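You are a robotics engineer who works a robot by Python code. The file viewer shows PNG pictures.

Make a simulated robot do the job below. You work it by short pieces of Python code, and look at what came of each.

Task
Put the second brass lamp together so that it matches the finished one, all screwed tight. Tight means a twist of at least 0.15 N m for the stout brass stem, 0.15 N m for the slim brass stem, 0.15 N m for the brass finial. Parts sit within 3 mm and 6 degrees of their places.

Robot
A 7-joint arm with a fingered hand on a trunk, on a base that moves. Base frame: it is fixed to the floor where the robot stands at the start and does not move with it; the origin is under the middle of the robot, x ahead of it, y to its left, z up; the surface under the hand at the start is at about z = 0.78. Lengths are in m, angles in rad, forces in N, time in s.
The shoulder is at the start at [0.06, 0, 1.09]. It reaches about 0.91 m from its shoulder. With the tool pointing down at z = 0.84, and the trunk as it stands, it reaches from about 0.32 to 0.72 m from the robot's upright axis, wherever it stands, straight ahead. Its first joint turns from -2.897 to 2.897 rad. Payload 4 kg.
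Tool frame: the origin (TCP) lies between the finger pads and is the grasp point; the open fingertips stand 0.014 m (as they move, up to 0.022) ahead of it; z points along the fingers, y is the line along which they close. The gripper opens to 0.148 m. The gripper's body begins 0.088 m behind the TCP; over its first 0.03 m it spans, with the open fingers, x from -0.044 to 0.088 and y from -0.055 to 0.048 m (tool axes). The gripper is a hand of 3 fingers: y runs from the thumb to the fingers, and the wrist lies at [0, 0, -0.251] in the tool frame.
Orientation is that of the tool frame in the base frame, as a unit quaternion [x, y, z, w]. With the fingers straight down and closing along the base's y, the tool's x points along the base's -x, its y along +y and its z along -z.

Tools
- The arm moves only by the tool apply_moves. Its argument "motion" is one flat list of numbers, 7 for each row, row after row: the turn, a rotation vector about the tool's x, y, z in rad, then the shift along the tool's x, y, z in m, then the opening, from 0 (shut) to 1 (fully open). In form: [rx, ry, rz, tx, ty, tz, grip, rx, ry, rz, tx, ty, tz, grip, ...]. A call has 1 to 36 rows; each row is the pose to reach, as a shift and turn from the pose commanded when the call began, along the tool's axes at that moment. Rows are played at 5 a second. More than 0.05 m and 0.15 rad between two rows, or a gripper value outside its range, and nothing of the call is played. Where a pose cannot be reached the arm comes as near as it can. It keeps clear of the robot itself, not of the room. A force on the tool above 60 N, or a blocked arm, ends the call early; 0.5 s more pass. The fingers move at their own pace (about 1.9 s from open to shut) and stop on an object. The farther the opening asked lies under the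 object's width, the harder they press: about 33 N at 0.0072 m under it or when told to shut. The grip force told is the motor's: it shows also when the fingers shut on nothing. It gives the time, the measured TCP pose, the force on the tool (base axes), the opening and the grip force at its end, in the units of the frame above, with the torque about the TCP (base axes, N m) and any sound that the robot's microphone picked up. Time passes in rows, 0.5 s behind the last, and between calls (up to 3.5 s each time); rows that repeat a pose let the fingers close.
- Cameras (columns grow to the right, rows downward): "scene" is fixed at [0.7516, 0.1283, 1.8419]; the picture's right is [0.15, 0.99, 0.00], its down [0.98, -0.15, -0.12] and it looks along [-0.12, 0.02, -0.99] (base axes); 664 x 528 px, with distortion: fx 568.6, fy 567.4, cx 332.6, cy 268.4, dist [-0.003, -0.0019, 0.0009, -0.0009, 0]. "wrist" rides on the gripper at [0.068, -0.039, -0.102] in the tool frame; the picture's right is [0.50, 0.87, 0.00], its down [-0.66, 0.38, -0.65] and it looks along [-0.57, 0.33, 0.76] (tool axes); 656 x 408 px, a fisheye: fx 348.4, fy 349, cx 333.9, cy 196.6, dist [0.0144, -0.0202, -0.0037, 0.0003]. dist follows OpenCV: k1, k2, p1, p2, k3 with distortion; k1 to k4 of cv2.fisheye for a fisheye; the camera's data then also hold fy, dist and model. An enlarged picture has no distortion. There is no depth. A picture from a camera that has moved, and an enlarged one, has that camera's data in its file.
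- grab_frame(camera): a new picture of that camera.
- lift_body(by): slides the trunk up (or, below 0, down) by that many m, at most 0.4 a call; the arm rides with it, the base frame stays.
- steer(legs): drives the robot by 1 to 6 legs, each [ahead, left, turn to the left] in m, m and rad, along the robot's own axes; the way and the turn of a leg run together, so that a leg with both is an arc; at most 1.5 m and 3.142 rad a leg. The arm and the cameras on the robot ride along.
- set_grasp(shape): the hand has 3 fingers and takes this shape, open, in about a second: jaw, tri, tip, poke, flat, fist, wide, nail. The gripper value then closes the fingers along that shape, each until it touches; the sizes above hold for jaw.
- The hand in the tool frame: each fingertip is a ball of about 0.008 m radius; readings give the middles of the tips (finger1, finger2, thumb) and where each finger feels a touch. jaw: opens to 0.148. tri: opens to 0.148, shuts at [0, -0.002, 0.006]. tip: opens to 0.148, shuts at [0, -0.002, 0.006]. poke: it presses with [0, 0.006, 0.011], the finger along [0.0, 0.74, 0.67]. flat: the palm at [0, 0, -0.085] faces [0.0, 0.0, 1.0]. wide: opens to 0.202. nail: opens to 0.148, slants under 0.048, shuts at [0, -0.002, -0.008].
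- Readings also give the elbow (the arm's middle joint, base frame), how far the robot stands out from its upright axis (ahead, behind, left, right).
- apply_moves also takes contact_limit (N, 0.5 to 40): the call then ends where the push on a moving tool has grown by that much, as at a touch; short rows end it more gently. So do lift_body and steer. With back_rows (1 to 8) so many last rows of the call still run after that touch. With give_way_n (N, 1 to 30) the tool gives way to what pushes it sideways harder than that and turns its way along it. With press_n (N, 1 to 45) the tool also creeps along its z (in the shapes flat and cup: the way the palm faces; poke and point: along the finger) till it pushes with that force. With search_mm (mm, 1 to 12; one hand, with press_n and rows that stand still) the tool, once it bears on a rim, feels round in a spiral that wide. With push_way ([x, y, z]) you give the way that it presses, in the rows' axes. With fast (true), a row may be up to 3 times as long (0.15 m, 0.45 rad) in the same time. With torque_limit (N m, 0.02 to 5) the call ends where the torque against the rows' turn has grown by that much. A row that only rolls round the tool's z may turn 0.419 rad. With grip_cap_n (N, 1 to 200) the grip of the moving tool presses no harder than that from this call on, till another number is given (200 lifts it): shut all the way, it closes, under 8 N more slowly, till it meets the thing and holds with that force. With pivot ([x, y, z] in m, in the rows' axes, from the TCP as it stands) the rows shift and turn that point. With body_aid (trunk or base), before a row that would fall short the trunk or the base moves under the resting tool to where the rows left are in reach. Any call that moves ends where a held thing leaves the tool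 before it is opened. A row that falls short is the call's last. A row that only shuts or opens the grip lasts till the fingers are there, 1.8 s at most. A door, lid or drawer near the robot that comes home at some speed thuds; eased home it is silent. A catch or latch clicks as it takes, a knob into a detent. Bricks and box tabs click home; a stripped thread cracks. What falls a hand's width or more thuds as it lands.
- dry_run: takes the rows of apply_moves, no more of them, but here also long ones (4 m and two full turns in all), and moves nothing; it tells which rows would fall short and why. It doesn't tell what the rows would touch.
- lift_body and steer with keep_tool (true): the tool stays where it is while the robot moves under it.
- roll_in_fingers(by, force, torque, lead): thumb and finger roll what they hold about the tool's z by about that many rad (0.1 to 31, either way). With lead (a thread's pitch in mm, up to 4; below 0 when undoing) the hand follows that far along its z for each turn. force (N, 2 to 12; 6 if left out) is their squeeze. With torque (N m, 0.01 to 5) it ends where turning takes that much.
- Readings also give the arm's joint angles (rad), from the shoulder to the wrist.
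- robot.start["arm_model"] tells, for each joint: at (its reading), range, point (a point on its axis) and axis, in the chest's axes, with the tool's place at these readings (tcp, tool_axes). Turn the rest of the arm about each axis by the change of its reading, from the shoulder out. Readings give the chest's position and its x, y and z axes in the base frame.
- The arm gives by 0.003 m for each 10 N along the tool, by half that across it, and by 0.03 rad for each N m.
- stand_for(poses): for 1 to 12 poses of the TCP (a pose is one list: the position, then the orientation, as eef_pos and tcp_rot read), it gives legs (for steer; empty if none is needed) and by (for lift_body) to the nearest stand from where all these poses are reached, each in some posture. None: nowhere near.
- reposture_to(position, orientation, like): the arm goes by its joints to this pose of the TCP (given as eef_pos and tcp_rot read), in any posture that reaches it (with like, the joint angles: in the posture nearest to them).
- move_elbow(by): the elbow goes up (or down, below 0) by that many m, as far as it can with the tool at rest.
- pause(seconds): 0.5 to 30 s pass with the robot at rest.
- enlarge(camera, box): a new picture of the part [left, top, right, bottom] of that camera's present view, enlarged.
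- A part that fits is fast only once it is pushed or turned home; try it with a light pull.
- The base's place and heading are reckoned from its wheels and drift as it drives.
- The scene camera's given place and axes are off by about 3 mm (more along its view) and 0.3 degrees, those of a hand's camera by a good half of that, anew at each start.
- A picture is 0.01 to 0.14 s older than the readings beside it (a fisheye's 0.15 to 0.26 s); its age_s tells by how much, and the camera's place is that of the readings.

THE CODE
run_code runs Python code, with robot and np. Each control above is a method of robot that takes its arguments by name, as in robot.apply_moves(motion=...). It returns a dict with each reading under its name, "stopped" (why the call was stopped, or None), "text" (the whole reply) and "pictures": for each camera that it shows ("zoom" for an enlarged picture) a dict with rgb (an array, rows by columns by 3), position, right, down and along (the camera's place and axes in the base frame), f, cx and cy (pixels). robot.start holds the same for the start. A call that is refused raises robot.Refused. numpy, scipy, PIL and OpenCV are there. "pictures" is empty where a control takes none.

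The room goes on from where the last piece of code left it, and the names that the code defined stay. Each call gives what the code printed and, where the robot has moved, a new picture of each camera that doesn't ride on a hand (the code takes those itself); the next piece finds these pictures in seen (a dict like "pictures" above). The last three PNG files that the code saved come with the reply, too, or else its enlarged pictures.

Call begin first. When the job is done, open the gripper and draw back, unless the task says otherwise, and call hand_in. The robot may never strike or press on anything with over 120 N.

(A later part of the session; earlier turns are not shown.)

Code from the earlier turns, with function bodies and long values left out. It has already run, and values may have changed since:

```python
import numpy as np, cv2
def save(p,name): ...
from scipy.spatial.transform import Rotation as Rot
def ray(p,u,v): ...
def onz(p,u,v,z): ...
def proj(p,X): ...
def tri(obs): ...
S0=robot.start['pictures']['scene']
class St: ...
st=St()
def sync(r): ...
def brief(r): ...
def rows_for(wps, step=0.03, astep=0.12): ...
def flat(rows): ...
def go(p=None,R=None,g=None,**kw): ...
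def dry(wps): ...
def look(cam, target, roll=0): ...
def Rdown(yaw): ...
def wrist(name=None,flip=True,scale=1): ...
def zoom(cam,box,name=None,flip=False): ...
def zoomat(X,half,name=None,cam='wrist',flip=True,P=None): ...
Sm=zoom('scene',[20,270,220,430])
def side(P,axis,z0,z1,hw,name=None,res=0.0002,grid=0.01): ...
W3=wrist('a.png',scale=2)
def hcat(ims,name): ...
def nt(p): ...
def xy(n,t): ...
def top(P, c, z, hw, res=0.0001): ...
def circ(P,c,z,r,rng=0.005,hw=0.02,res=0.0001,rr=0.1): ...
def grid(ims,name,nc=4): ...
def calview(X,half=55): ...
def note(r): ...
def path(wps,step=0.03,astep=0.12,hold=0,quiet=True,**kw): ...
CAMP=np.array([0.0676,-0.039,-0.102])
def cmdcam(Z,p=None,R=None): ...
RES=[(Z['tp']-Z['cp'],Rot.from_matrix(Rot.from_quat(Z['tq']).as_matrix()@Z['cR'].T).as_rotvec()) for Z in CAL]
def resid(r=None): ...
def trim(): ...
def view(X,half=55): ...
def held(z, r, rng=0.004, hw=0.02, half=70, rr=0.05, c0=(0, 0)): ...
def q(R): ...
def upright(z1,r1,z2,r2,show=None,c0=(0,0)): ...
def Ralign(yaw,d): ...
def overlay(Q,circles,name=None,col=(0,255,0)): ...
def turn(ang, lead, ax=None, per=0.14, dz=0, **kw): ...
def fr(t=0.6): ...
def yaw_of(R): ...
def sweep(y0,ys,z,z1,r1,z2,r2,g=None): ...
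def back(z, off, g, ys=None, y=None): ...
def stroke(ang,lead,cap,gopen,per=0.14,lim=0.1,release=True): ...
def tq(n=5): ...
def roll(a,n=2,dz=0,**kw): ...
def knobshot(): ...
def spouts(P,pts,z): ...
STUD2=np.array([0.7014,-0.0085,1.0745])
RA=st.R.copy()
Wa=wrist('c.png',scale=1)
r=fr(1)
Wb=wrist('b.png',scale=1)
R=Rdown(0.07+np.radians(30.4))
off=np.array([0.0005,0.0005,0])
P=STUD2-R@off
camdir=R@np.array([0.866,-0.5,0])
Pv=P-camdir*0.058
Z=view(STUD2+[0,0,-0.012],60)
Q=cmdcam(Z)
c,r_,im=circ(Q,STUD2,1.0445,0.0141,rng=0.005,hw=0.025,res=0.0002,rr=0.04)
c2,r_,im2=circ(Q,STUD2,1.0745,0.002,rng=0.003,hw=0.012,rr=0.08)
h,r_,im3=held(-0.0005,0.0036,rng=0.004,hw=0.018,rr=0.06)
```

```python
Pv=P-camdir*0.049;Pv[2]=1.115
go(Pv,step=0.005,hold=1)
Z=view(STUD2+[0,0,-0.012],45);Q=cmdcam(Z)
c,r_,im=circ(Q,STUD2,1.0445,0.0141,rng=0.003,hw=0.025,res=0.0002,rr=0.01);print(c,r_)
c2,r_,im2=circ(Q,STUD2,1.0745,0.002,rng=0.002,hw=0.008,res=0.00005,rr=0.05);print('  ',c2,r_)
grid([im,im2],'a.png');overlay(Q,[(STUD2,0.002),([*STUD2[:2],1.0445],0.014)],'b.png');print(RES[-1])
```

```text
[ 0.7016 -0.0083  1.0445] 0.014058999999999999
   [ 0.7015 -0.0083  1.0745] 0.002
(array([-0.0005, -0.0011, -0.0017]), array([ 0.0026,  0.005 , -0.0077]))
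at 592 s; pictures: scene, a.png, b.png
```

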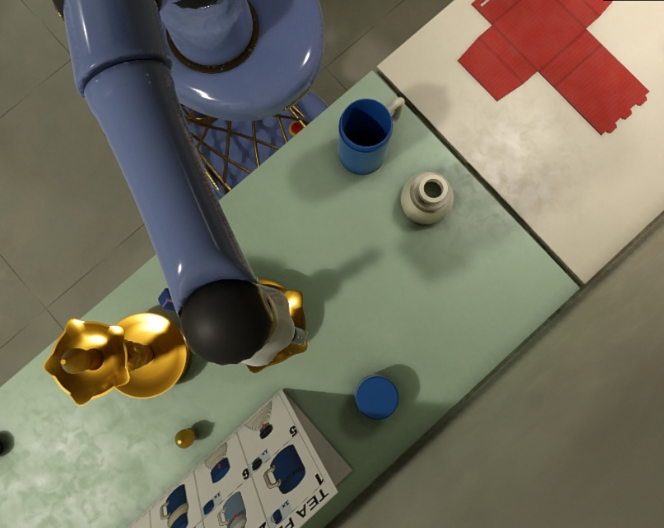

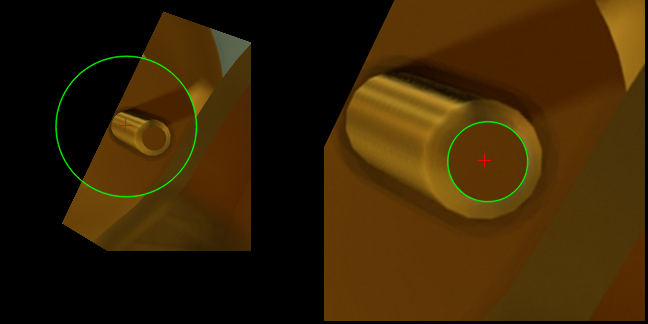

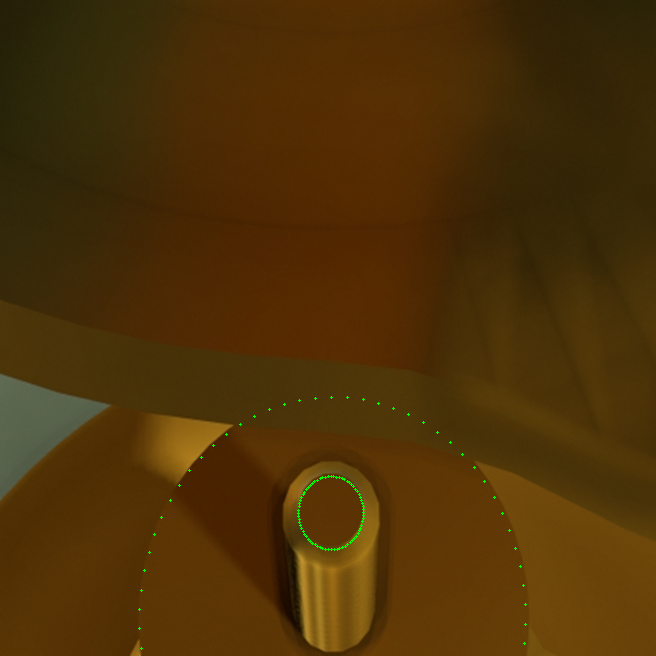

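```python
P=np.array([0.7015,-0.0083,1.108])-R@np.array([0.0003,0.0004,0]);RA=R.copy()
go(P,step=0.01)
go([P[0],P[1],1.100],step=0.004,quiet=False)
r=go([P[0],P[1],1.060],step=0.0015,contact_limit=3)
st.p[:2]=P[:2];st.R=RA
fr()
wrist('b.png',scale=2)
```

```text
time_s: 594.6 | stopped: None | eef_pos: [0.7017, -0.0074, 1.0988] | tcp_rot: [-0.292, 0.956, 0.002, -0.002] | force: [-0.2, -0.6, -1.9] | torque: [0.02, -0.03, -0.01] | grip_width: 0.0219 | grasp_force: 17.4 | joint angles: [0.958, 0.504, 0.574, 1.318, -0.267, 1.4, -1.998]
!! 598.5 stopped in row 17: the force on the tool changed by as much as was asked; the commanded pose now lies on the row's line, as far along as the tool got ["stopped in row 17: the force on the tool changed by as much as was asked; the commanded pose now lies on the row's line, as far along as the tool got"]
resync 0.015905697581567332
time_s: 598.5 | stopped: stopped in row 17: the force on the tool changed by as much as was asked; the commanded pose now lies on the row's line, as far along as the tool got | eef_pos: [0.7022, -0.0081, 1.0759] | tcp_rot: [-0.292, 0.956, 0.002, -0.002] | force: [0.7, 0.9, -2.8] | torque: [0.0, 0.01, -0.01] | grip_width: 0.0219 | grasp_force: 17.2 | joint angles: [0.96, 0.515, 0.565, 1.37, -0.272, 1.339, -1.993]
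t 599.1 F [-0.17, 0.04, -3.33] T [-0.02, 0.01, -0.02] pos [0.7022, -0.0081, 1.0759] cmdz 1.0759 j7 -1.993 grip 17.2 0.0219
at 599 s; pictures: scene, b.png
```

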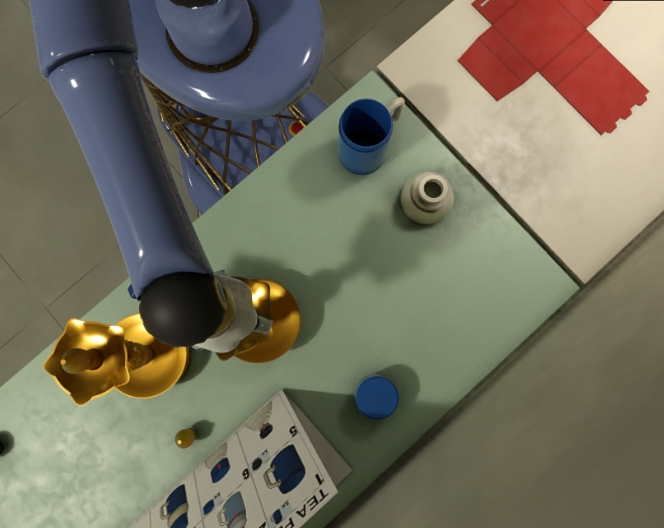

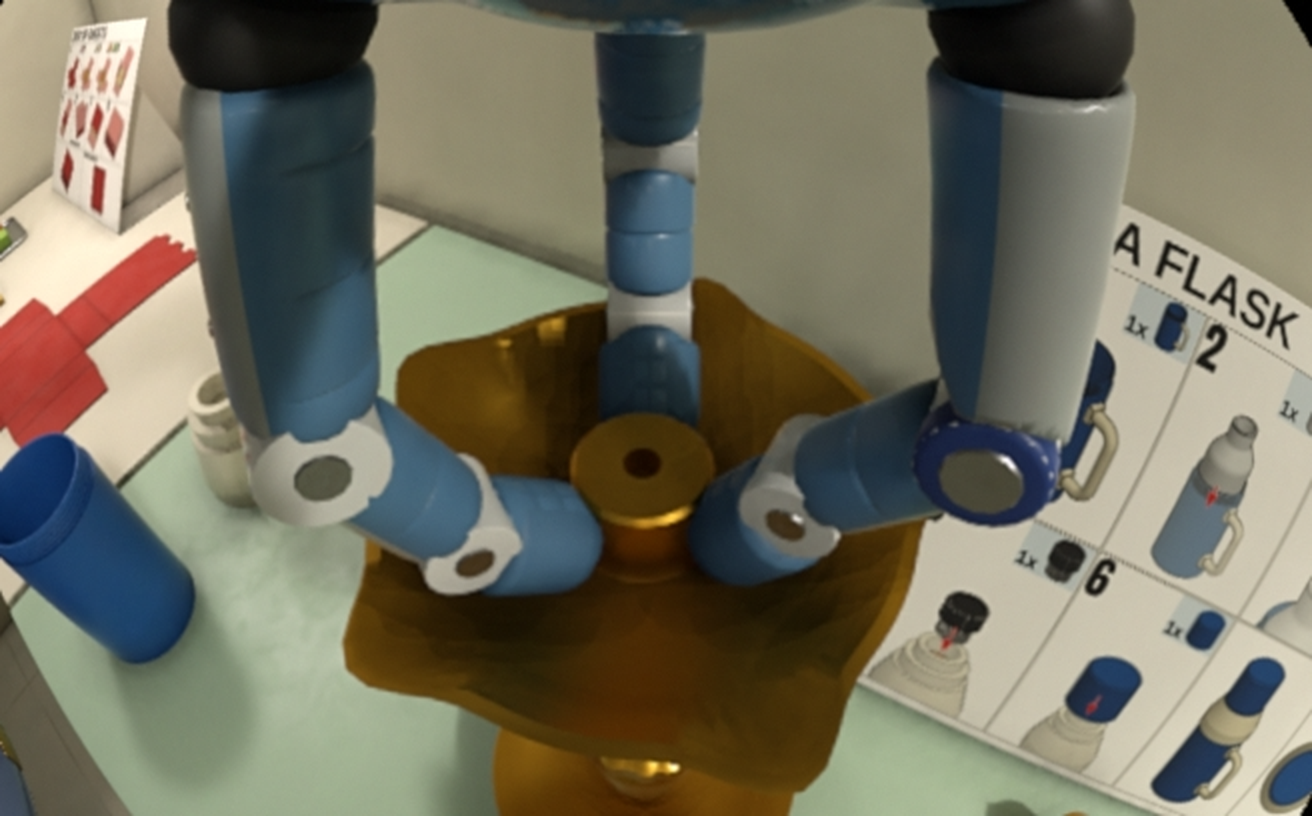

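```python
r=go([P[0],P[1],1.060],step=0.0015,contact_limit=4.5)
st.p[:2]=P[:2];st.R=RA
fr()
wrist('b.png',scale=2)
```

```text
t 602.4 F [-0.14, 0.73, -1.41] T [0.0, 0.01, -0.02] pos [0.7017, -0.0092, 1.0615] cmdz 1.0600 j7 -1.988 grip 16.8 0.0216
at 602 s; pictures: scene, b.png
```

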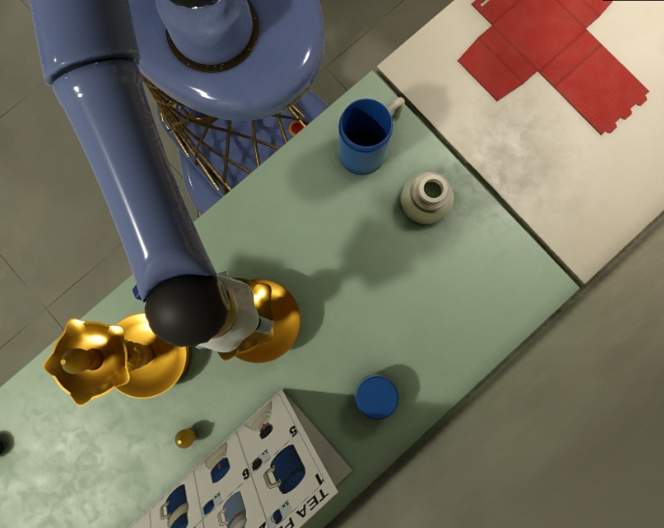

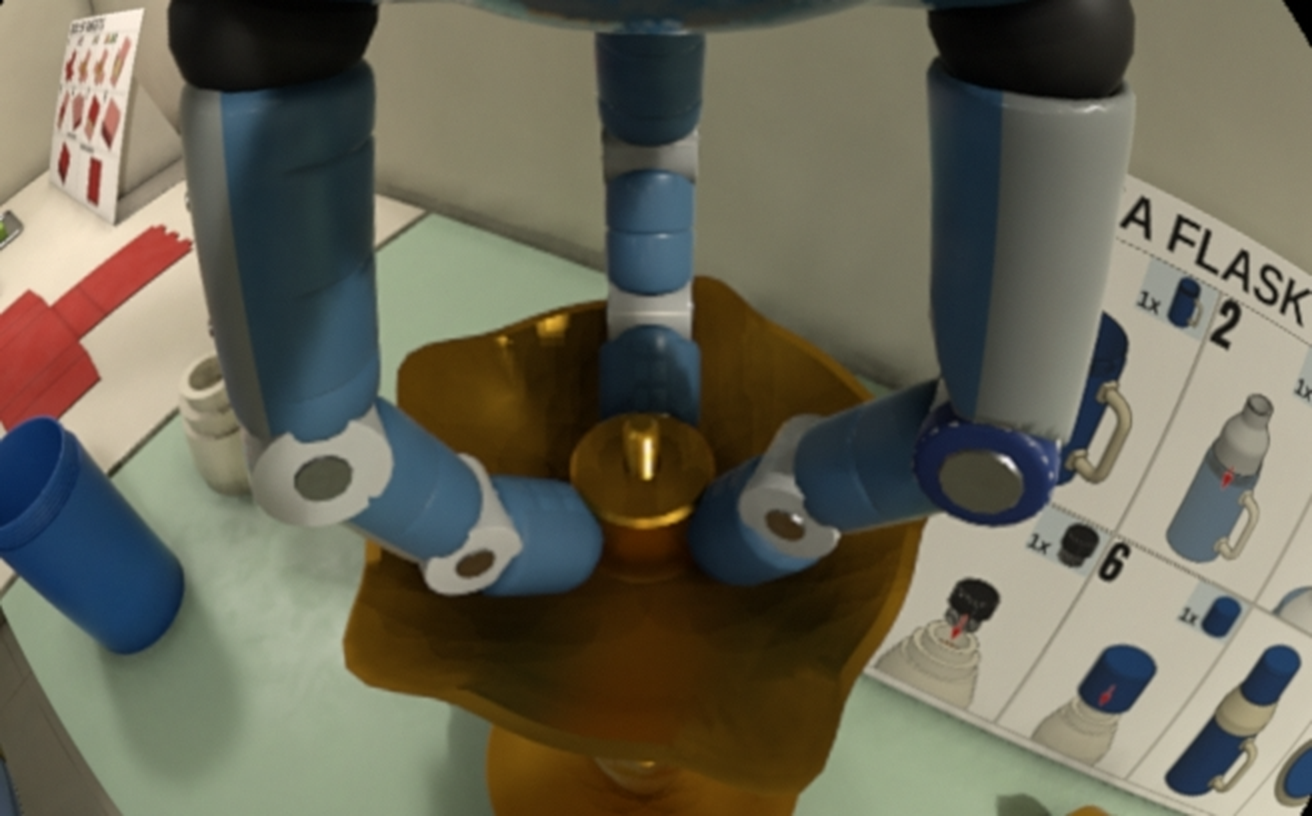

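```python
go(st.p+[0,0,-0.0007],hold=1);fr()
go(st.p+[0,0,0.0005],g=0.25,hold=3)
go(st.p+[0,0,0.012],step=0.004)
go(st.p+[0,0,0.04],g=0.5,step=0.012)
Z=view(STUD2+[0,0,-0.005],60);Q=cmdcam(Z)
c,r_,im=circ(Q,STUD2,1.0745,0.002,rng=0.003,hw=0.02,rr=0.05);print('stud',c,r_)
go([0.69,0.0,1.17],Rdown(-0.5),g=0.9)
go([0.72,-0.03,1.17],Rdown(-1.3))
Wf=wrist('b.png',scale=2)
grid([im],'a.png')
Sf=zoom('scene',[90,340,330,528],'c.png')
```

```text
t 603.9 F [-0.6, -1.62, 0.4] T [0.0, 0.0, 0.0] pos [0.7018, -0.0086, 1.0604] cmdz 1.0593 j7 -1.986 grip 17.2 0.0215
stud [ 0.7005 -0.009   1.0745] 0.0020999999999999994
at 613 s; pictures: scene, b.png, a.png, c.png
```

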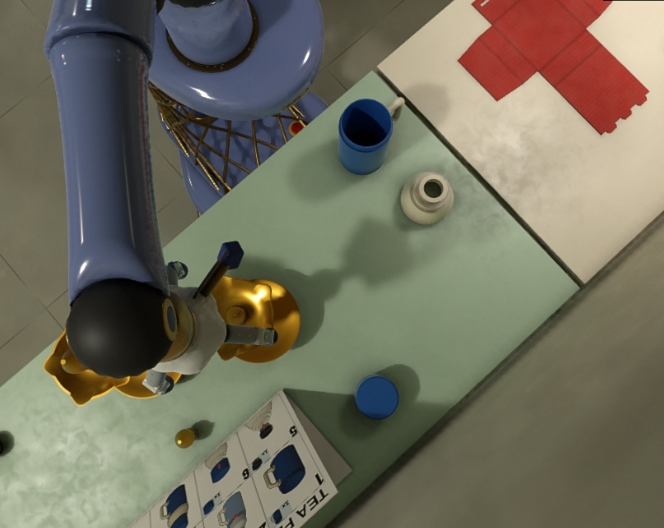

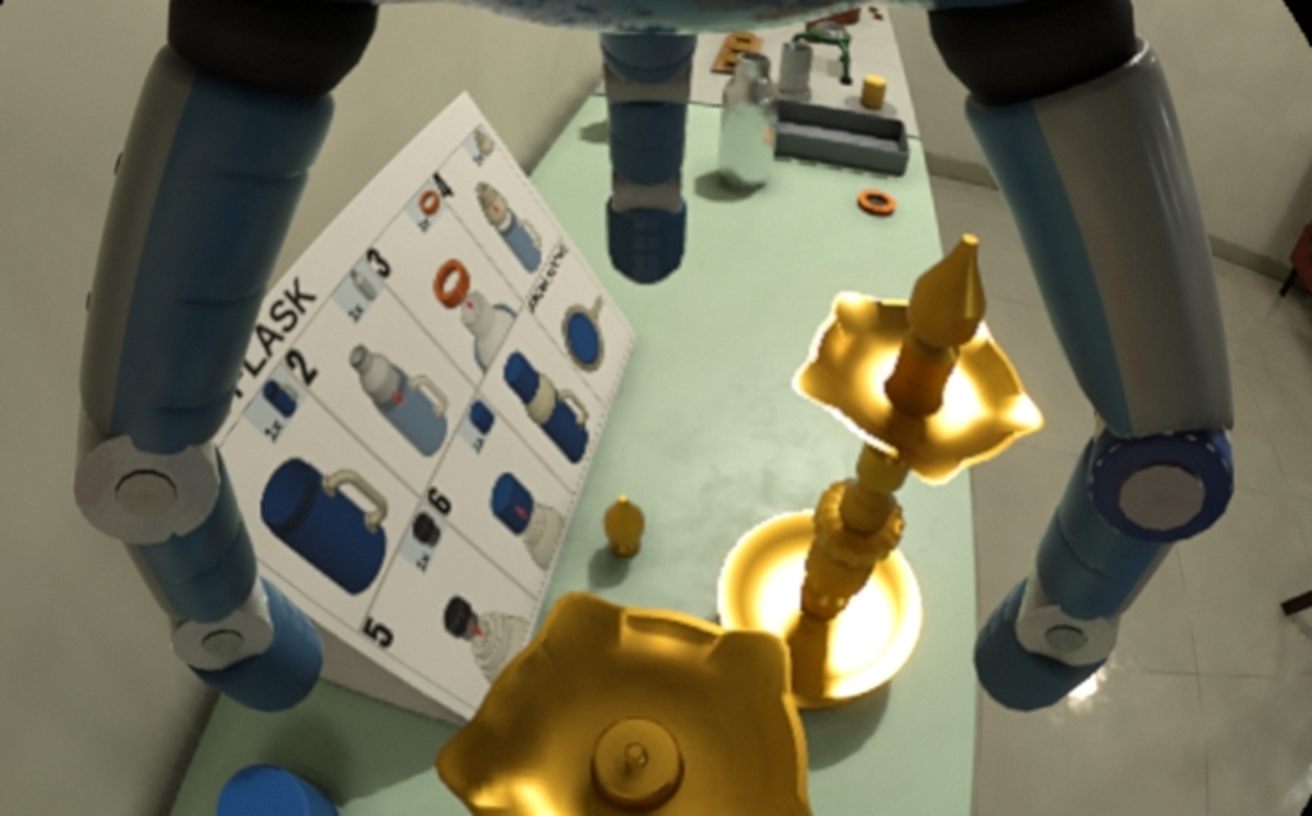

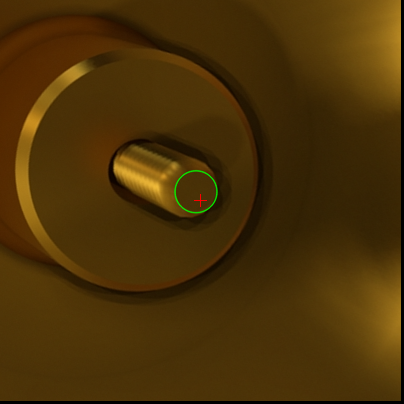

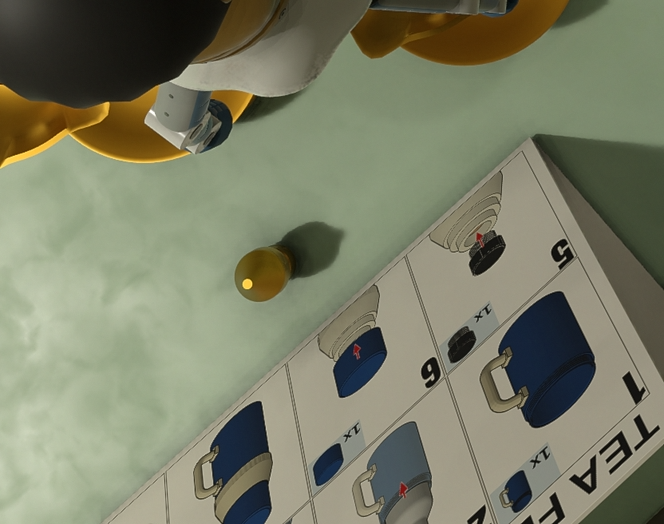

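```python
Wq=cmdcam(Wf,st.p,st.R)
def fl(u,v): return 655-(u-0.5)/2,407-(v-0.5)/2
# scene -> present arm frame offset near the lamps
OFF=np.array([0.7010-0.6993,-0.0082-0.003,0])
Sq=dict(Sf);Sq['position']=np.array(Sf['position'])+OFF
FIN,e=tri([(Sq,247.5,284),(Wq,*fl(623,497))]);print('finial tip',FIN,e,nt(FIN))
M2,e=tri([(dict(Sm,position=np.array(Sm['position'])+OFF),146.5,300.5),(Wq,*fl(970,238))]);print('model tip',M2,e,nt(M2))
a=onz(Sq,531,135,0.781);b=onz(Sq,106,520,0.781);print('card bottom',a,b,nt(a),nt(b))
# card top-left corner from the first scene picture and wrist view W3
S0q=dict(S0,position=np.array(S0['position']))
ct,e=tri([(S0q,338,490),(W3,*fl(815,139))]);print('card top',ct,e,nt(ct+OFF))
cb,e=tri([(S0q,282.5,389),(W3,*fl(811,470))]);print('card bot',cb,e,nt(cb+OFF))
Zf=zoomat([FIN[0],FIN[1],0.815],34,'a.png')
am_=robot.start['arm_model']
def fk(qs,chest,cax):
    T=np.eye(4);pts=[]
    for i in range(7):
        p=np.array(am_['point'][i]);ax=np.array(am_['axis'][i]);ax=ax/np.linalg.norm(ax)
        pts.append((T@np.r_[p,1])[:3])
        Rr=Rot.from_rotvec(ax*(qs[i]-am_['at'][i])).as_matrix();Ti=np.eye(4);Ti[:3,:3]=Rr;Ti[:3,3]=p-Rr@p;T=T@Ti
    pts.append((T@np.r_[am_['tcp'],1])[:3])
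    C=np.array(cax).T
    return np.array(pts)@C.T+chest, C@T[:3,:3]@np.array(am_['tool_axes']).T
r=st.last;pts,Rk=fk(r['joint angles'],np.array(r['chest position']),r['chest axes']);print(pts,r['eef_pos'],r['elbow'],Rk,st.R)
```

```text
finial tip [ 0.8846 -0.1681  0.8481] [0.002398279533057298, 0.0023982795330573545] [ 0.2925 -0.616 ]
model tip [ 0.7291 -0.2152  1.1334] [0.0013914507139848027, 0.0013914507139849222] [ 0.136  -0.5725]
card bottom [0.8279 0.012  0.781 ] [ 1.0268 -0.2924  0.781 ] [ 0.3411 -0.4336] [ 0.3459 -0.7972]
card top [0.9546 0.1024 1.0422] [0.00267397992293551, 0.0026739799229354762] [ 0.4919 -0.4356]
card bot [0.8288 0.0219 0.778 ] [0.0018734729275381686, 0.001873472927537976] [ 0.3426 -0.4361]
[[ 0.1988  0.0032  0.9286]
 [ 0.1988  0.0032  1.0905]
 [ 0.2499 -0.0054  1.1771]
 [ 0.4008 -0.0238  1.3609]
 [ 0.5013 -0.0284  1.4043]
 [ 0.7208 -0.0309  1.4197]
 [ 0.7204 -0.0306  1.3497]
 [ 0.7195 -0.0296  1.169 ]] [0.7189, -0.0299, 1.1707] [0.4, -0.0238, 1.3647] [[-0.2553  0.9669 -0.0052]
 [ 0.9669  0.2553  0.0054]
 [ 0.0065 -0.0037 -1.    ]] [[-0.2675  0.9636  0.    ]
 [ 0.9636  0.2675  0.    ]
 [ 0.      0.     -1.    ]]
at 613 s; pictures: a.png
```

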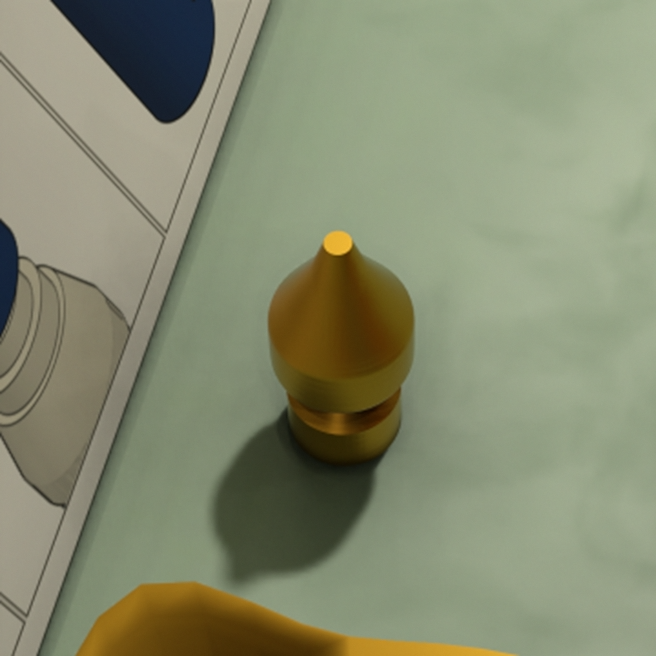

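```python
path([([0.62,0.08,1.18],Rdown(-2.0),0.35),([0.50,0.18,1.15],Rdown(-3.4),None)],quiet=False)
r=robot.lift_body(by=0.055);note(r);sync(r);brief(r)
r=robot.steer(legs=[[-0.004,-0.21,0]]);note(r);sync(r);brief(r);RES.clear()
print(r['robot x, y, heading'],nt(r['robot x, y, heading']),r['elbow'],r['chest position'],r['trunk travel left (down, up)'])
wrist('b.png',scale=2)
```

```text
time_s: 616.9 | stopped: None | eef_pos: [0.5006, 0.1809, 1.1505] | tcp_rot: [0.991, -0.133, 0.002, -0.002] | force: [-0.4, -0.3, 0.0] | torque: [0.03, 0.01, 0.0] | grip_width: 0.0511 | grasp_force: 0.0 | joint angles: [0.241, -0.03, 0.211, 1.799, 0.007, 1.368, 2.363]
time_s: 618.2 | stopped: None | eef_pos: [0.5015, 0.1816, 1.2048] | tcp_rot: [0.991, -0.13, 0.001, -0.002] | force: [-0.3, -0.1, -0.7] | torque: [0.0, 0.01, -0.03] | grip_width: 0.0511 | grasp_force: 0.0 | joint angles: [0.279, -0.03, 0.246, 1.798, 0.01, 1.37, 2.356]
time_s: 620.2 | stopped: None | eef_pos: [0.6092, 0.002, 1.2052] | tcp_rot: [0.991, -0.132, 0.0, -0.001] | force: [-0.2, -0.5, -0.6] | torque: [0.02, 0.01, 0.0] | grip_width: 0.0512 | grasp_force: 0.0 | joint angles: [0.279, -0.03, 0.244, 1.798, 0.01, 1.37, 2.356]
[0.2562, -0.2077, 0.552] [-0.2591 -0.3126] [0.3246, -0.1588, 1.4821] [0.254, -0.2091, 1.1454] [-0.581, 0.009]
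at 620 s; pictures: scene, b.png
```

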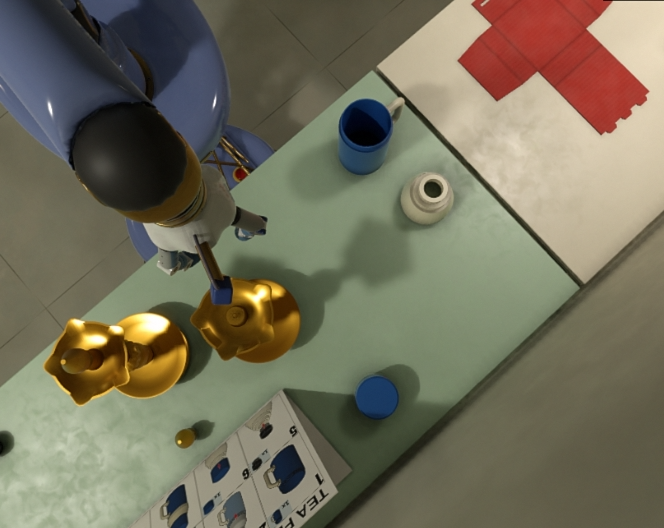

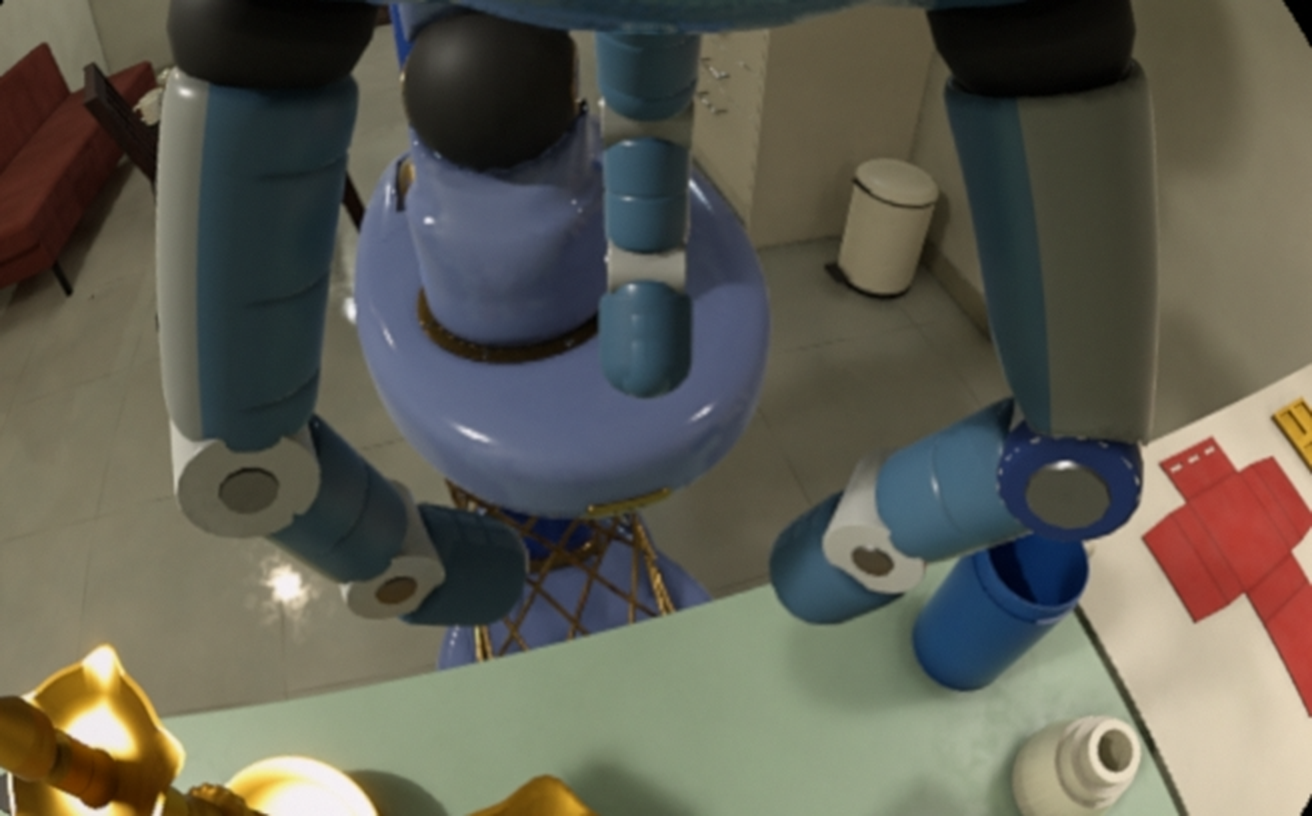

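```python
go([0.66,0.0,1.17],Rdown(-2.71),g=0.45)
go([0.701,-0.008,1.12])
Z=view(STUD2+[0,0,-0.005],70);Q=cmdcam(Z)
c,r_,im=circ(Q,STUD2,1.0635,0.0122,rng=0.012,hw=0.03,res=0.0002,rr=0.03);print('hub',c,r_)
c,r_,im2=circ(Q,c,1.0745,0.002,rng=0.002,hw=0.01,rr=0.05);print('stud',c,r_)
grid([im,im2],'a.png')
DR=c-STUD2;DR[2]=0;print(DR)
LAMP=c.copy();MODL=M2+DR;FINL=FIN+DR
def obstacles():
    P=[];th=np.linspace(0,2*np.pi,36,endpoint=False)
    for c,prof in ((MODL,[(0.836,0.076),(0.885,0.023),(0.935,0.028),(1.0,0.015),(1.045,0.03),(1.066,0.063),(1.10,0.017),(1.134,0.004)]),(LAMP,[(0.836,0.076),(0.885,0.023),(0.935,0.028),(1.0,0.015),(1.066,0.063),(1.075,0.004)])):
        for z,r in prof: P.append(np.stack([c[0]+r*np.cos(th),c[1]+r*np.sin(th),z+0*th],1))
    return np.vstack(P)
def segd(a,b,P):
    t=np.clip((P-a)@(b-a)/((b-a)@(b-a)),0,1);return np.linalg.norm(P-a-t[:,None]*(b-a),axis=1).min()
def clear(r=None,qs=None):
    r=r or st.last
    pts,_=fk(qs if qs is not None else r['joint angles'],np.array(r['chest position']),r['chest axes']);O=obstacles()
    return dict(upper=round(segd(pts[1],pts[3],O)-0.055,3),fore1=round(segd(pts[3],pts[4],O)-0.05,3),fore2=round(segd(pts[4],pts[5],O)-0.042,3),wrist=round(segd(pts[5],pts[6]+0.45*(pts[7]-pts[6]),O)-0.05,3),elbow=pts[3].round(3))
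from scipy.optimize import least_squares
def ik(p,R,q0,j3):
    r=st.last
    def f(x):
        qs=np.r_[x[:2],j3,x[2:]];pts,Rk=fk(qs,np.array(r['chest position']),r['chest axes'])
        return np.r_[pts[7]-p,0.3*Rot.from_matrix(Rk@R.T).as_rotvec()]
    s=least_squares(f,np.delete(np.array(q0),2));return np.r_[s.x[:2],j3,s.x[2:]],s.cost
print(st.last['joint angles'])
for j3 in [0.2,0,-0.2,-0.4,-0.6,-0.8]:
    qs,cst=ik(np.array([FINL[0],FINL[1],0.82]),Rdown(-2.71),[0.5,1,0,1.3,0,0.8,1.2],j3);print(qs.round(2),round(cst,6),clear(qs=qs))
```

```text
hub [ 0.7046 -0.0091  1.0635] 0.012533999999999997
stud [ 0.704  -0.0087  1.0745] 0.002
[ 0.0026 -0.0002  0.    ]
[0.321, 0.248, 0.202, 1.73, -0.054, 1.171, 1.595]
[ 0.65  1.13  0.2   1.19 -0.24  0.85  1.29] 0.0 {'upper': np.float64(0.108), 'fore1': np.float64(0.035), 'fore2': np.float64(0.019), 'wrist': np.float64(0.05), 'elbow': array([ 0.623, -0.2  ,  1.258])}
[0.54 1.12 0.   1.19 0.   0.83 1.15] 0.0 {'upper': np.float64(0.115), 'fore1': np.float64(0.044), 'fore2': np.float64(0.028), 'wrist': np.float64(0.05), 'elbow': array([ 0.623, -0.172,  1.261])}
[ 0.43  1.13 -0.2   1.19  0.24  0.85  1.01] 0.0 {'upper': np.float64(0.123), 'fore1': np.float64(0.054), 'fore2': np.float64(0.032), 'wrist': np.float64(0.05), 'elbow': array([ 0.622, -0.144,  1.258])}
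[ 0.33  1.16 -0.4   1.19  0.48  0.88  0.88] 0.0 {'upper': np.float64(0.131), 'fore1': np.float64(0.065), 'fore2': np.float64(0.033), 'wrist': np.float64(0.05), 'elbow': array([ 0.621, -0.116,  1.25 ])}
[ 0.22  1.21 -0.6   1.19  0.71  0.95  0.77] 0.0 {'upper': np.float64(0.125), 'fore1': np.float64(0.077), 'fore2': np.float64(0.033), 'wrist': np.float64(0.05), 'elbow': array([ 0.619, -0.089,  1.237])}
[ 0.13  1.28 -0.8   1.19  0.93  1.03  0.67] 0.0 {'upper': np.float64(0.102), 'fore1': np.float64(0.068), 'fore2': np.float64(0.033), 'wrist': np.float64(0.05), 'elbow': array([ 0.616, -0.065,  1.218])}
at 623 s; pictures: scene, a.png
```

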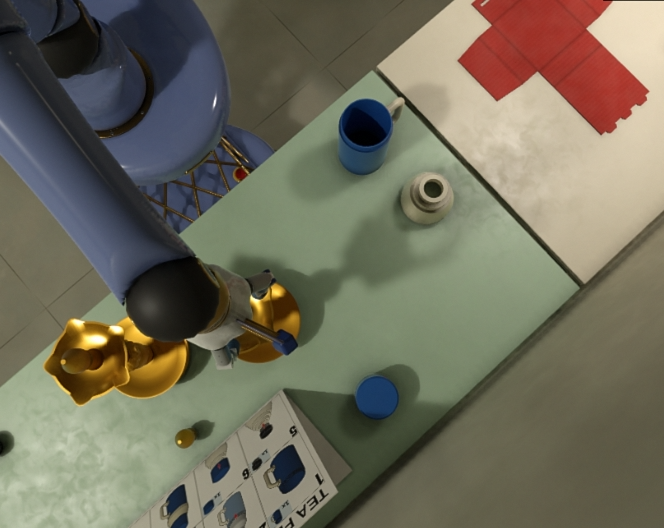

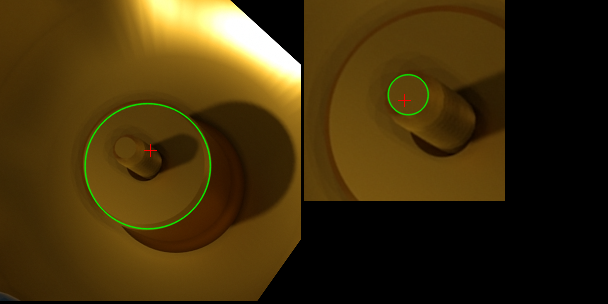

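```python
wp=[([0.80,-0.06,1.125],None,0.33),([FINL[0],FINL[1],1.11],None,None),([FINL[0],FINL[1],1.0],None,None)]
r=dry(wp+[([FINL[0],FINL[1],0.82],None,None)])
if 'every row' in r['text']:
    path(wp[:2],step=0.02,quiet=False);print(clear(),st.last['chest position'])
    wrist('b.png',scale=2)
```

```text
every row is in reach
fingertips at the last pose, as now bent (base frame): [[0.929, -0.171, 0.814], [0.864, -0.2, 0.814], [0.87, -0.13, 0.814]]
time_s: 626.4 | stopped: None | eef_pos: [0.8854, -0.1678, 1.1093] | tcp_rot: [0.977, 0.213, -0.002, 0.0] | force: [-0.5, -0.4, 0.3] | torque: [0.01, 0.0, 0.0] | grip_width: 0.0483 | grasp_force: 0.2 | joint angles: [0.602, 0.756, 0.126, 0.953, -0.087, 1.442, 1.199]
{'upper': np.float64(0.231), 'fore1': np.float64(0.213), 'fore2': np.float64(0.204), 'wrist': np.float64(0.123), 'elbow': array([ 0.562, -0.183,  1.366])} [0.2536, -0.2077, 1.1459]
at 626 s; pictures: scene, b.png
```

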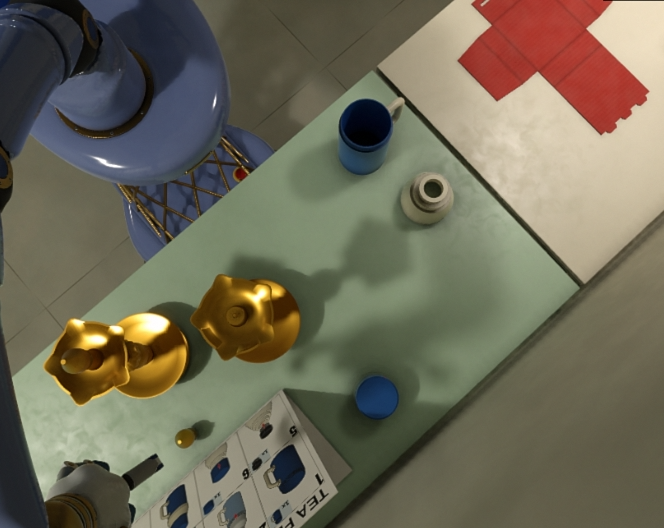

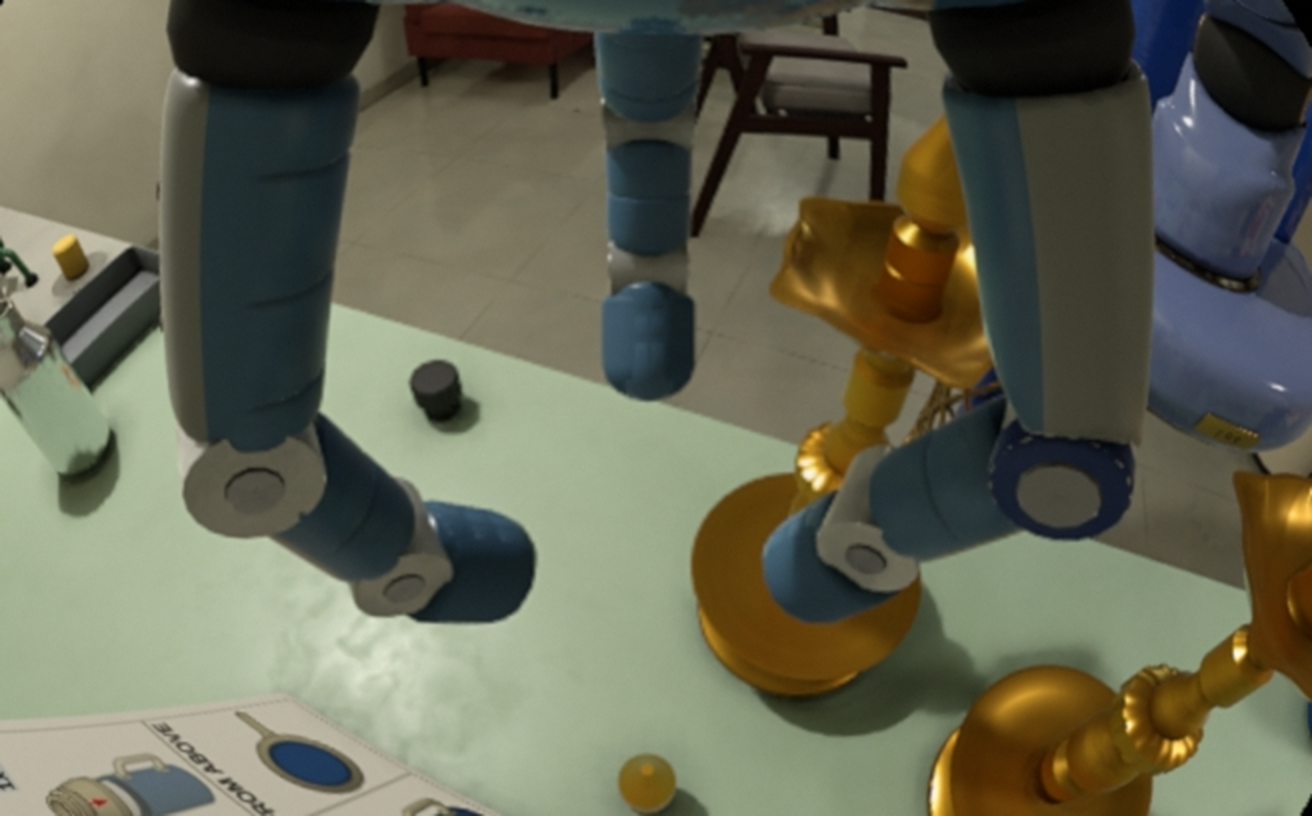

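```python
go(None,Rdown(-3.9),quiet=False);print(st.last['elbow'])
if st.last['joint angles'][2]<-0.03:
    r=robot.move_elbow(by=-0.025);note(r);brief(r);print(r['elbow'])
go(None,Rdown(-2.71),quiet=False);print(st.last['elbow'],clear())
qs,cst=ik(np.array([FINL[0],FINL[1],0.82]),Rdown(-2.71),[0.5,1,0,1.3,0,0.8,1.2],st.last['joint angles'][2]);print(qs.round(2),clear(qs=qs))
```

```text
time_s: 628.8 | stopped: None | eef_pos: [0.8868, -0.1669, 1.1092] | tcp_rot: [0.93, -0.368, -0.002, -0.001] | force: [0.5, 0.0, -0.5] | torque: [0.0, 0.02, -0.01] | grip_width: 0.0483 | grasp_force: 0.1 | joint angles: [0.487, 0.754, -0.122, 0.955, 0.087, 1.438, 2.297]
[0.563, -0.1606, 1.3665]
time_s: 630.0 | stopped: None | eef_pos: [0.8869, -0.1665, 1.1093] | tcp_rot: [0.93, -0.368, -0.001, -0.001] | force: [0.1, 0.0, 0.1] | torque: [-0.02, 0.01, -0.02] | grip_width: 0.0484 | grasp_force: 0.1 | joint angles: [0.187, 0.862, -0.817, 0.958, 0.592, 1.52, 2.058]
[0.5655, -0.1025, 1.3489]
time_s: 632.4 | stopped: None | eef_pos: [0.8875, -0.166, 1.109] | tcp_rot: [0.977, 0.212, 0.0, 0.0] | force: [0.2, -0.3, 0.5] | torque: [-0.02, -0.02, 0.01] | grip_width: 0.0484 | grasp_force: 0.0 | joint angles: [0.278, 0.813, -0.585, 0.946, 0.414, 1.484, 0.955]
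[0.5638, -0.1207, 1.3557] {'upper': np.float64(0.234), 'fore1': np.float64(0.217), 'fore2': np.float64(0.207), 'wrist': np.float64(0.125), 'elbow': array([ 0.566, -0.122,  1.356])}
[ 0.23  1.2  -0.58  1.19  0.69  0.94  0.77] {'upper': np.float64(0.127), 'fore1': np.float64(0.076), 'fore2': np.float64(0.034), 'wrist': np.float64(0.05), 'elbow': array([ 0.62 , -0.091,  1.24 ])}
at 632 s; pictures: scene
```

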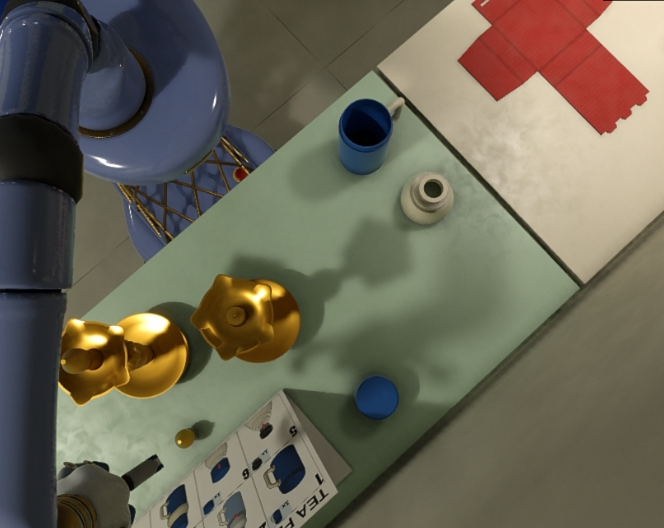

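```python
for z in [1.02,0.95,0.90,0.875]:
    r=go([FINL[0],FINL[1],z],step=0.012,contact_limit=5);cl=clear();print(z,r['joint angles'][2],r['chest position'][2],cl)
    if r['stopped'] or min(cl['fore1'],cl['fore2'],cl['wrist'])<0.025: break
Z=view([FINL[0],FINL[1],0.83],60);Q=cmdcam(Z)
c,r_,im=circ(Q,FINL,0.8495,0.0027,rng=0.007,hw=0.015,rr=0.15);print('tip',c,r_)
grid([im],'a.png');overlay(Q,[([*c[:2],0.821],0.016),([*c[:2],0.806],0.016),([*c[:2],0.778],0.013)],'c.png');wrist('b.png',scale=2)
```

```text
1.02 -0.583 1.147 {'upper': np.float64(0.222), 'fore1': np.float64(0.18), 'fore2': np.float64(0.149), 'wrist': np.float64(0.064), 'elbow': array([ 0.575, -0.108,  1.34 ])}
0.95 -0.545 1.147 {'upper': np.float64(0.198), 'fore1': np.float64(0.143), 'fore2': np.float64(0.103), 'wrist': np.float64(0.049), 'elbow': array([ 0.59 , -0.105,  1.316])}
0.9 -0.513 1.147 {'upper': np.float64(0.175), 'fore1': np.float64(0.114), 'fore2': np.float64(0.078), 'wrist': np.float64(0.05), 'elbow': array([ 0.602, -0.104,  1.293])}
0.875 -0.497 1.147 {'upper': np.float64(0.162), 'fore1': np.float64(0.099), 'fore2': np.float64(0.068), 'wrist': np.float64(0.051), 'elbow': array([ 0.609, -0.105,  1.279])}
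tip [ 0.88   -0.1691  0.8495] 0.0030950000000000023
at 644 s; pictures: scene, a.png, c.png, b.png
```

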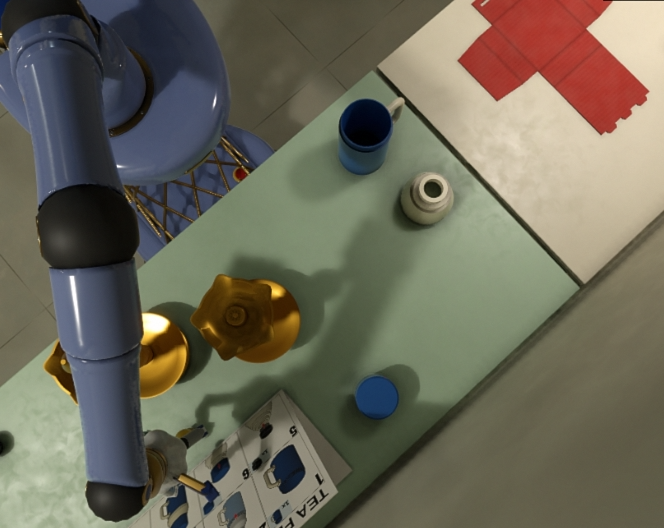

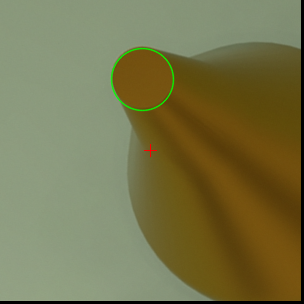

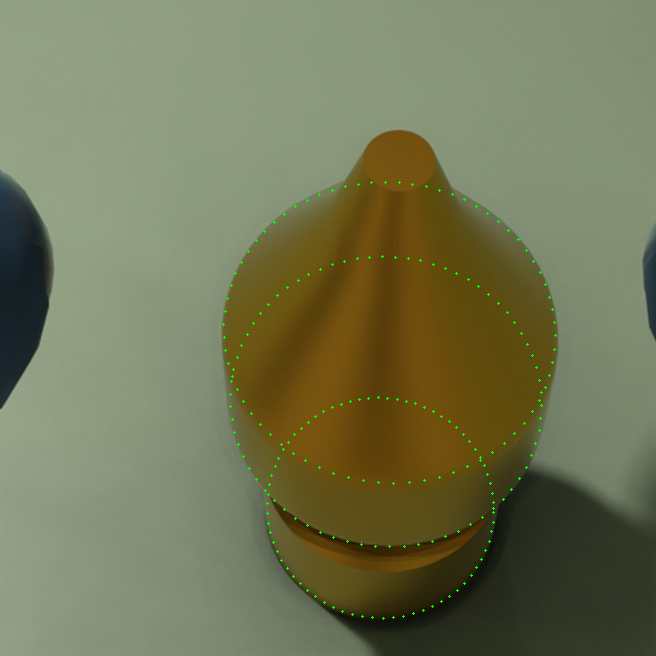

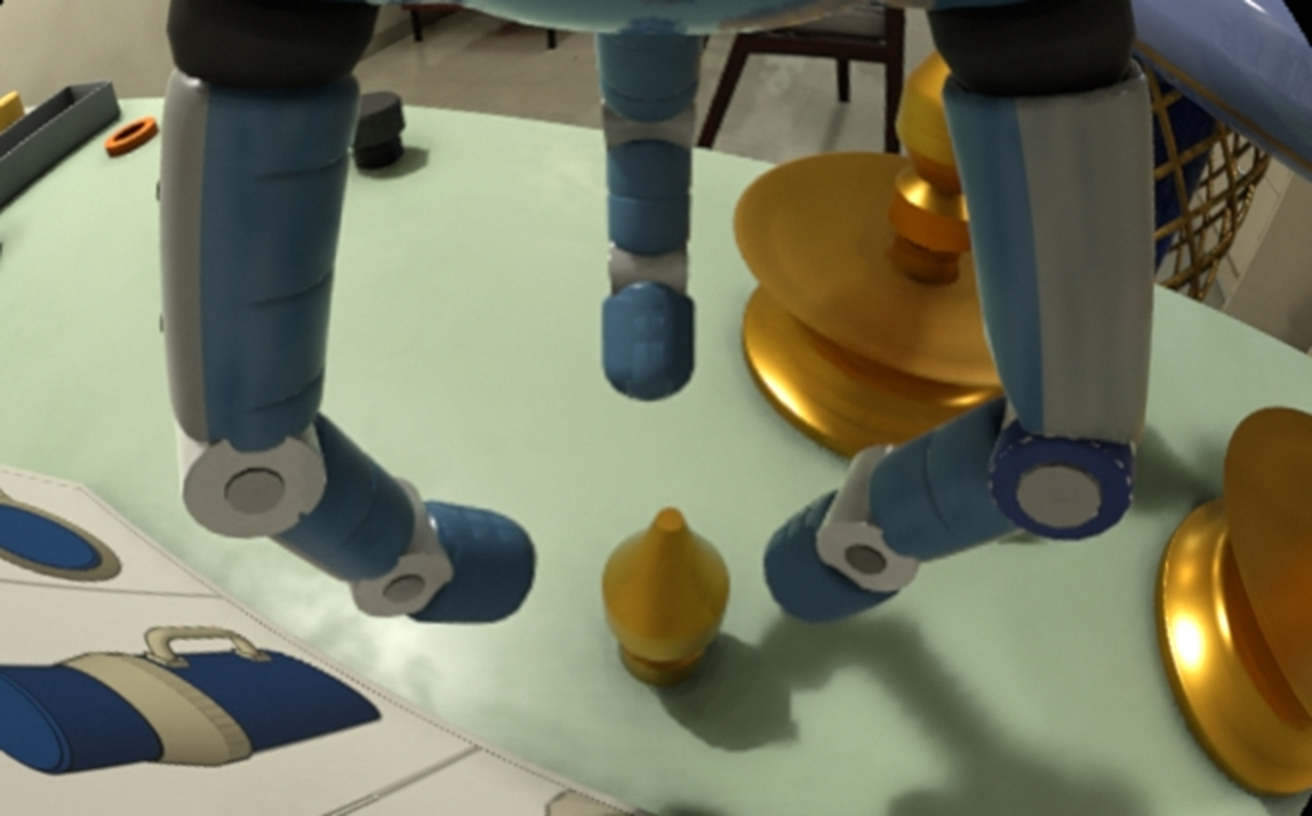

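```python
FINL=c.copy()
P=FINL-st.R@np.array([0,0.001,0]);P[2]=0.873;RA=st.R.copy()
go(P,step=0.005)
for z in [0.845,0.8195]:
    P[2]=z;r=go(P,step=0.005,contact_limit=3);cl=clear();print(z,r['eef_pos'],r['force'],cl)
    if r['stopped'] or min(cl['fore1'],cl['fore2'],cl['wrist'])<0.02: break
def finpos(zt=-0.030,name='a.png'):
    t,r_,im=held(zt,0.0031,rng=0.005,hw=0.012,half=45,rr=0.06)
    b,_,im2=held(zt+0.0715,0.013,rng=0.004,hw=0.022,half=45,rr=0.0)
    d1=(t-CAMP)/(t[2]-CAMP[2]);d2=(b-CAMP)/(b[2]-CAMP[2]);A=(d1-d2)[:2];dz=-(A@(t-b)[:2])/(A@A)
    print('tip',t,r_,'bottom',b,'dz',round(dz,4),t+d1*dz,b+d2*dz);grid([im,im2],name);return t+d1*dz,b+d2*dz
t,b=finpos();wrist('b.png',scale=2)
```

```text
0.845 [0.8784, -0.1651, 0.845] [0.3, -0.2, -0.2] {'upper': np.float64(0.154), 'fore1': np.float64(0.088), 'fore2': np.float64(0.045), 'wrist': np.float64(0.044), 'elbow': array([ 0.613, -0.103,  1.269])}
0.8195 [0.8797, -0.1666, 0.8194] [0.6, -0.4, 0.7] {'upper': np.float64(0.14), 'fore1': np.float64(0.073), 'fore2': np.float64(0.031), 'wrist': np.float64(0.043), 'elbow': array([ 0.619, -0.105,  1.254])}
tip [ 0.0001  0.0009 -0.03  ] 0.0030640000000000003 bottom [0.0002 0.0009 0.0415] dz -0.0001 [ 0.0002  0.0008 -0.0301] [0.0002 0.0009 0.0414]
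at 649 s; pictures: scene, a.png, b.png
```

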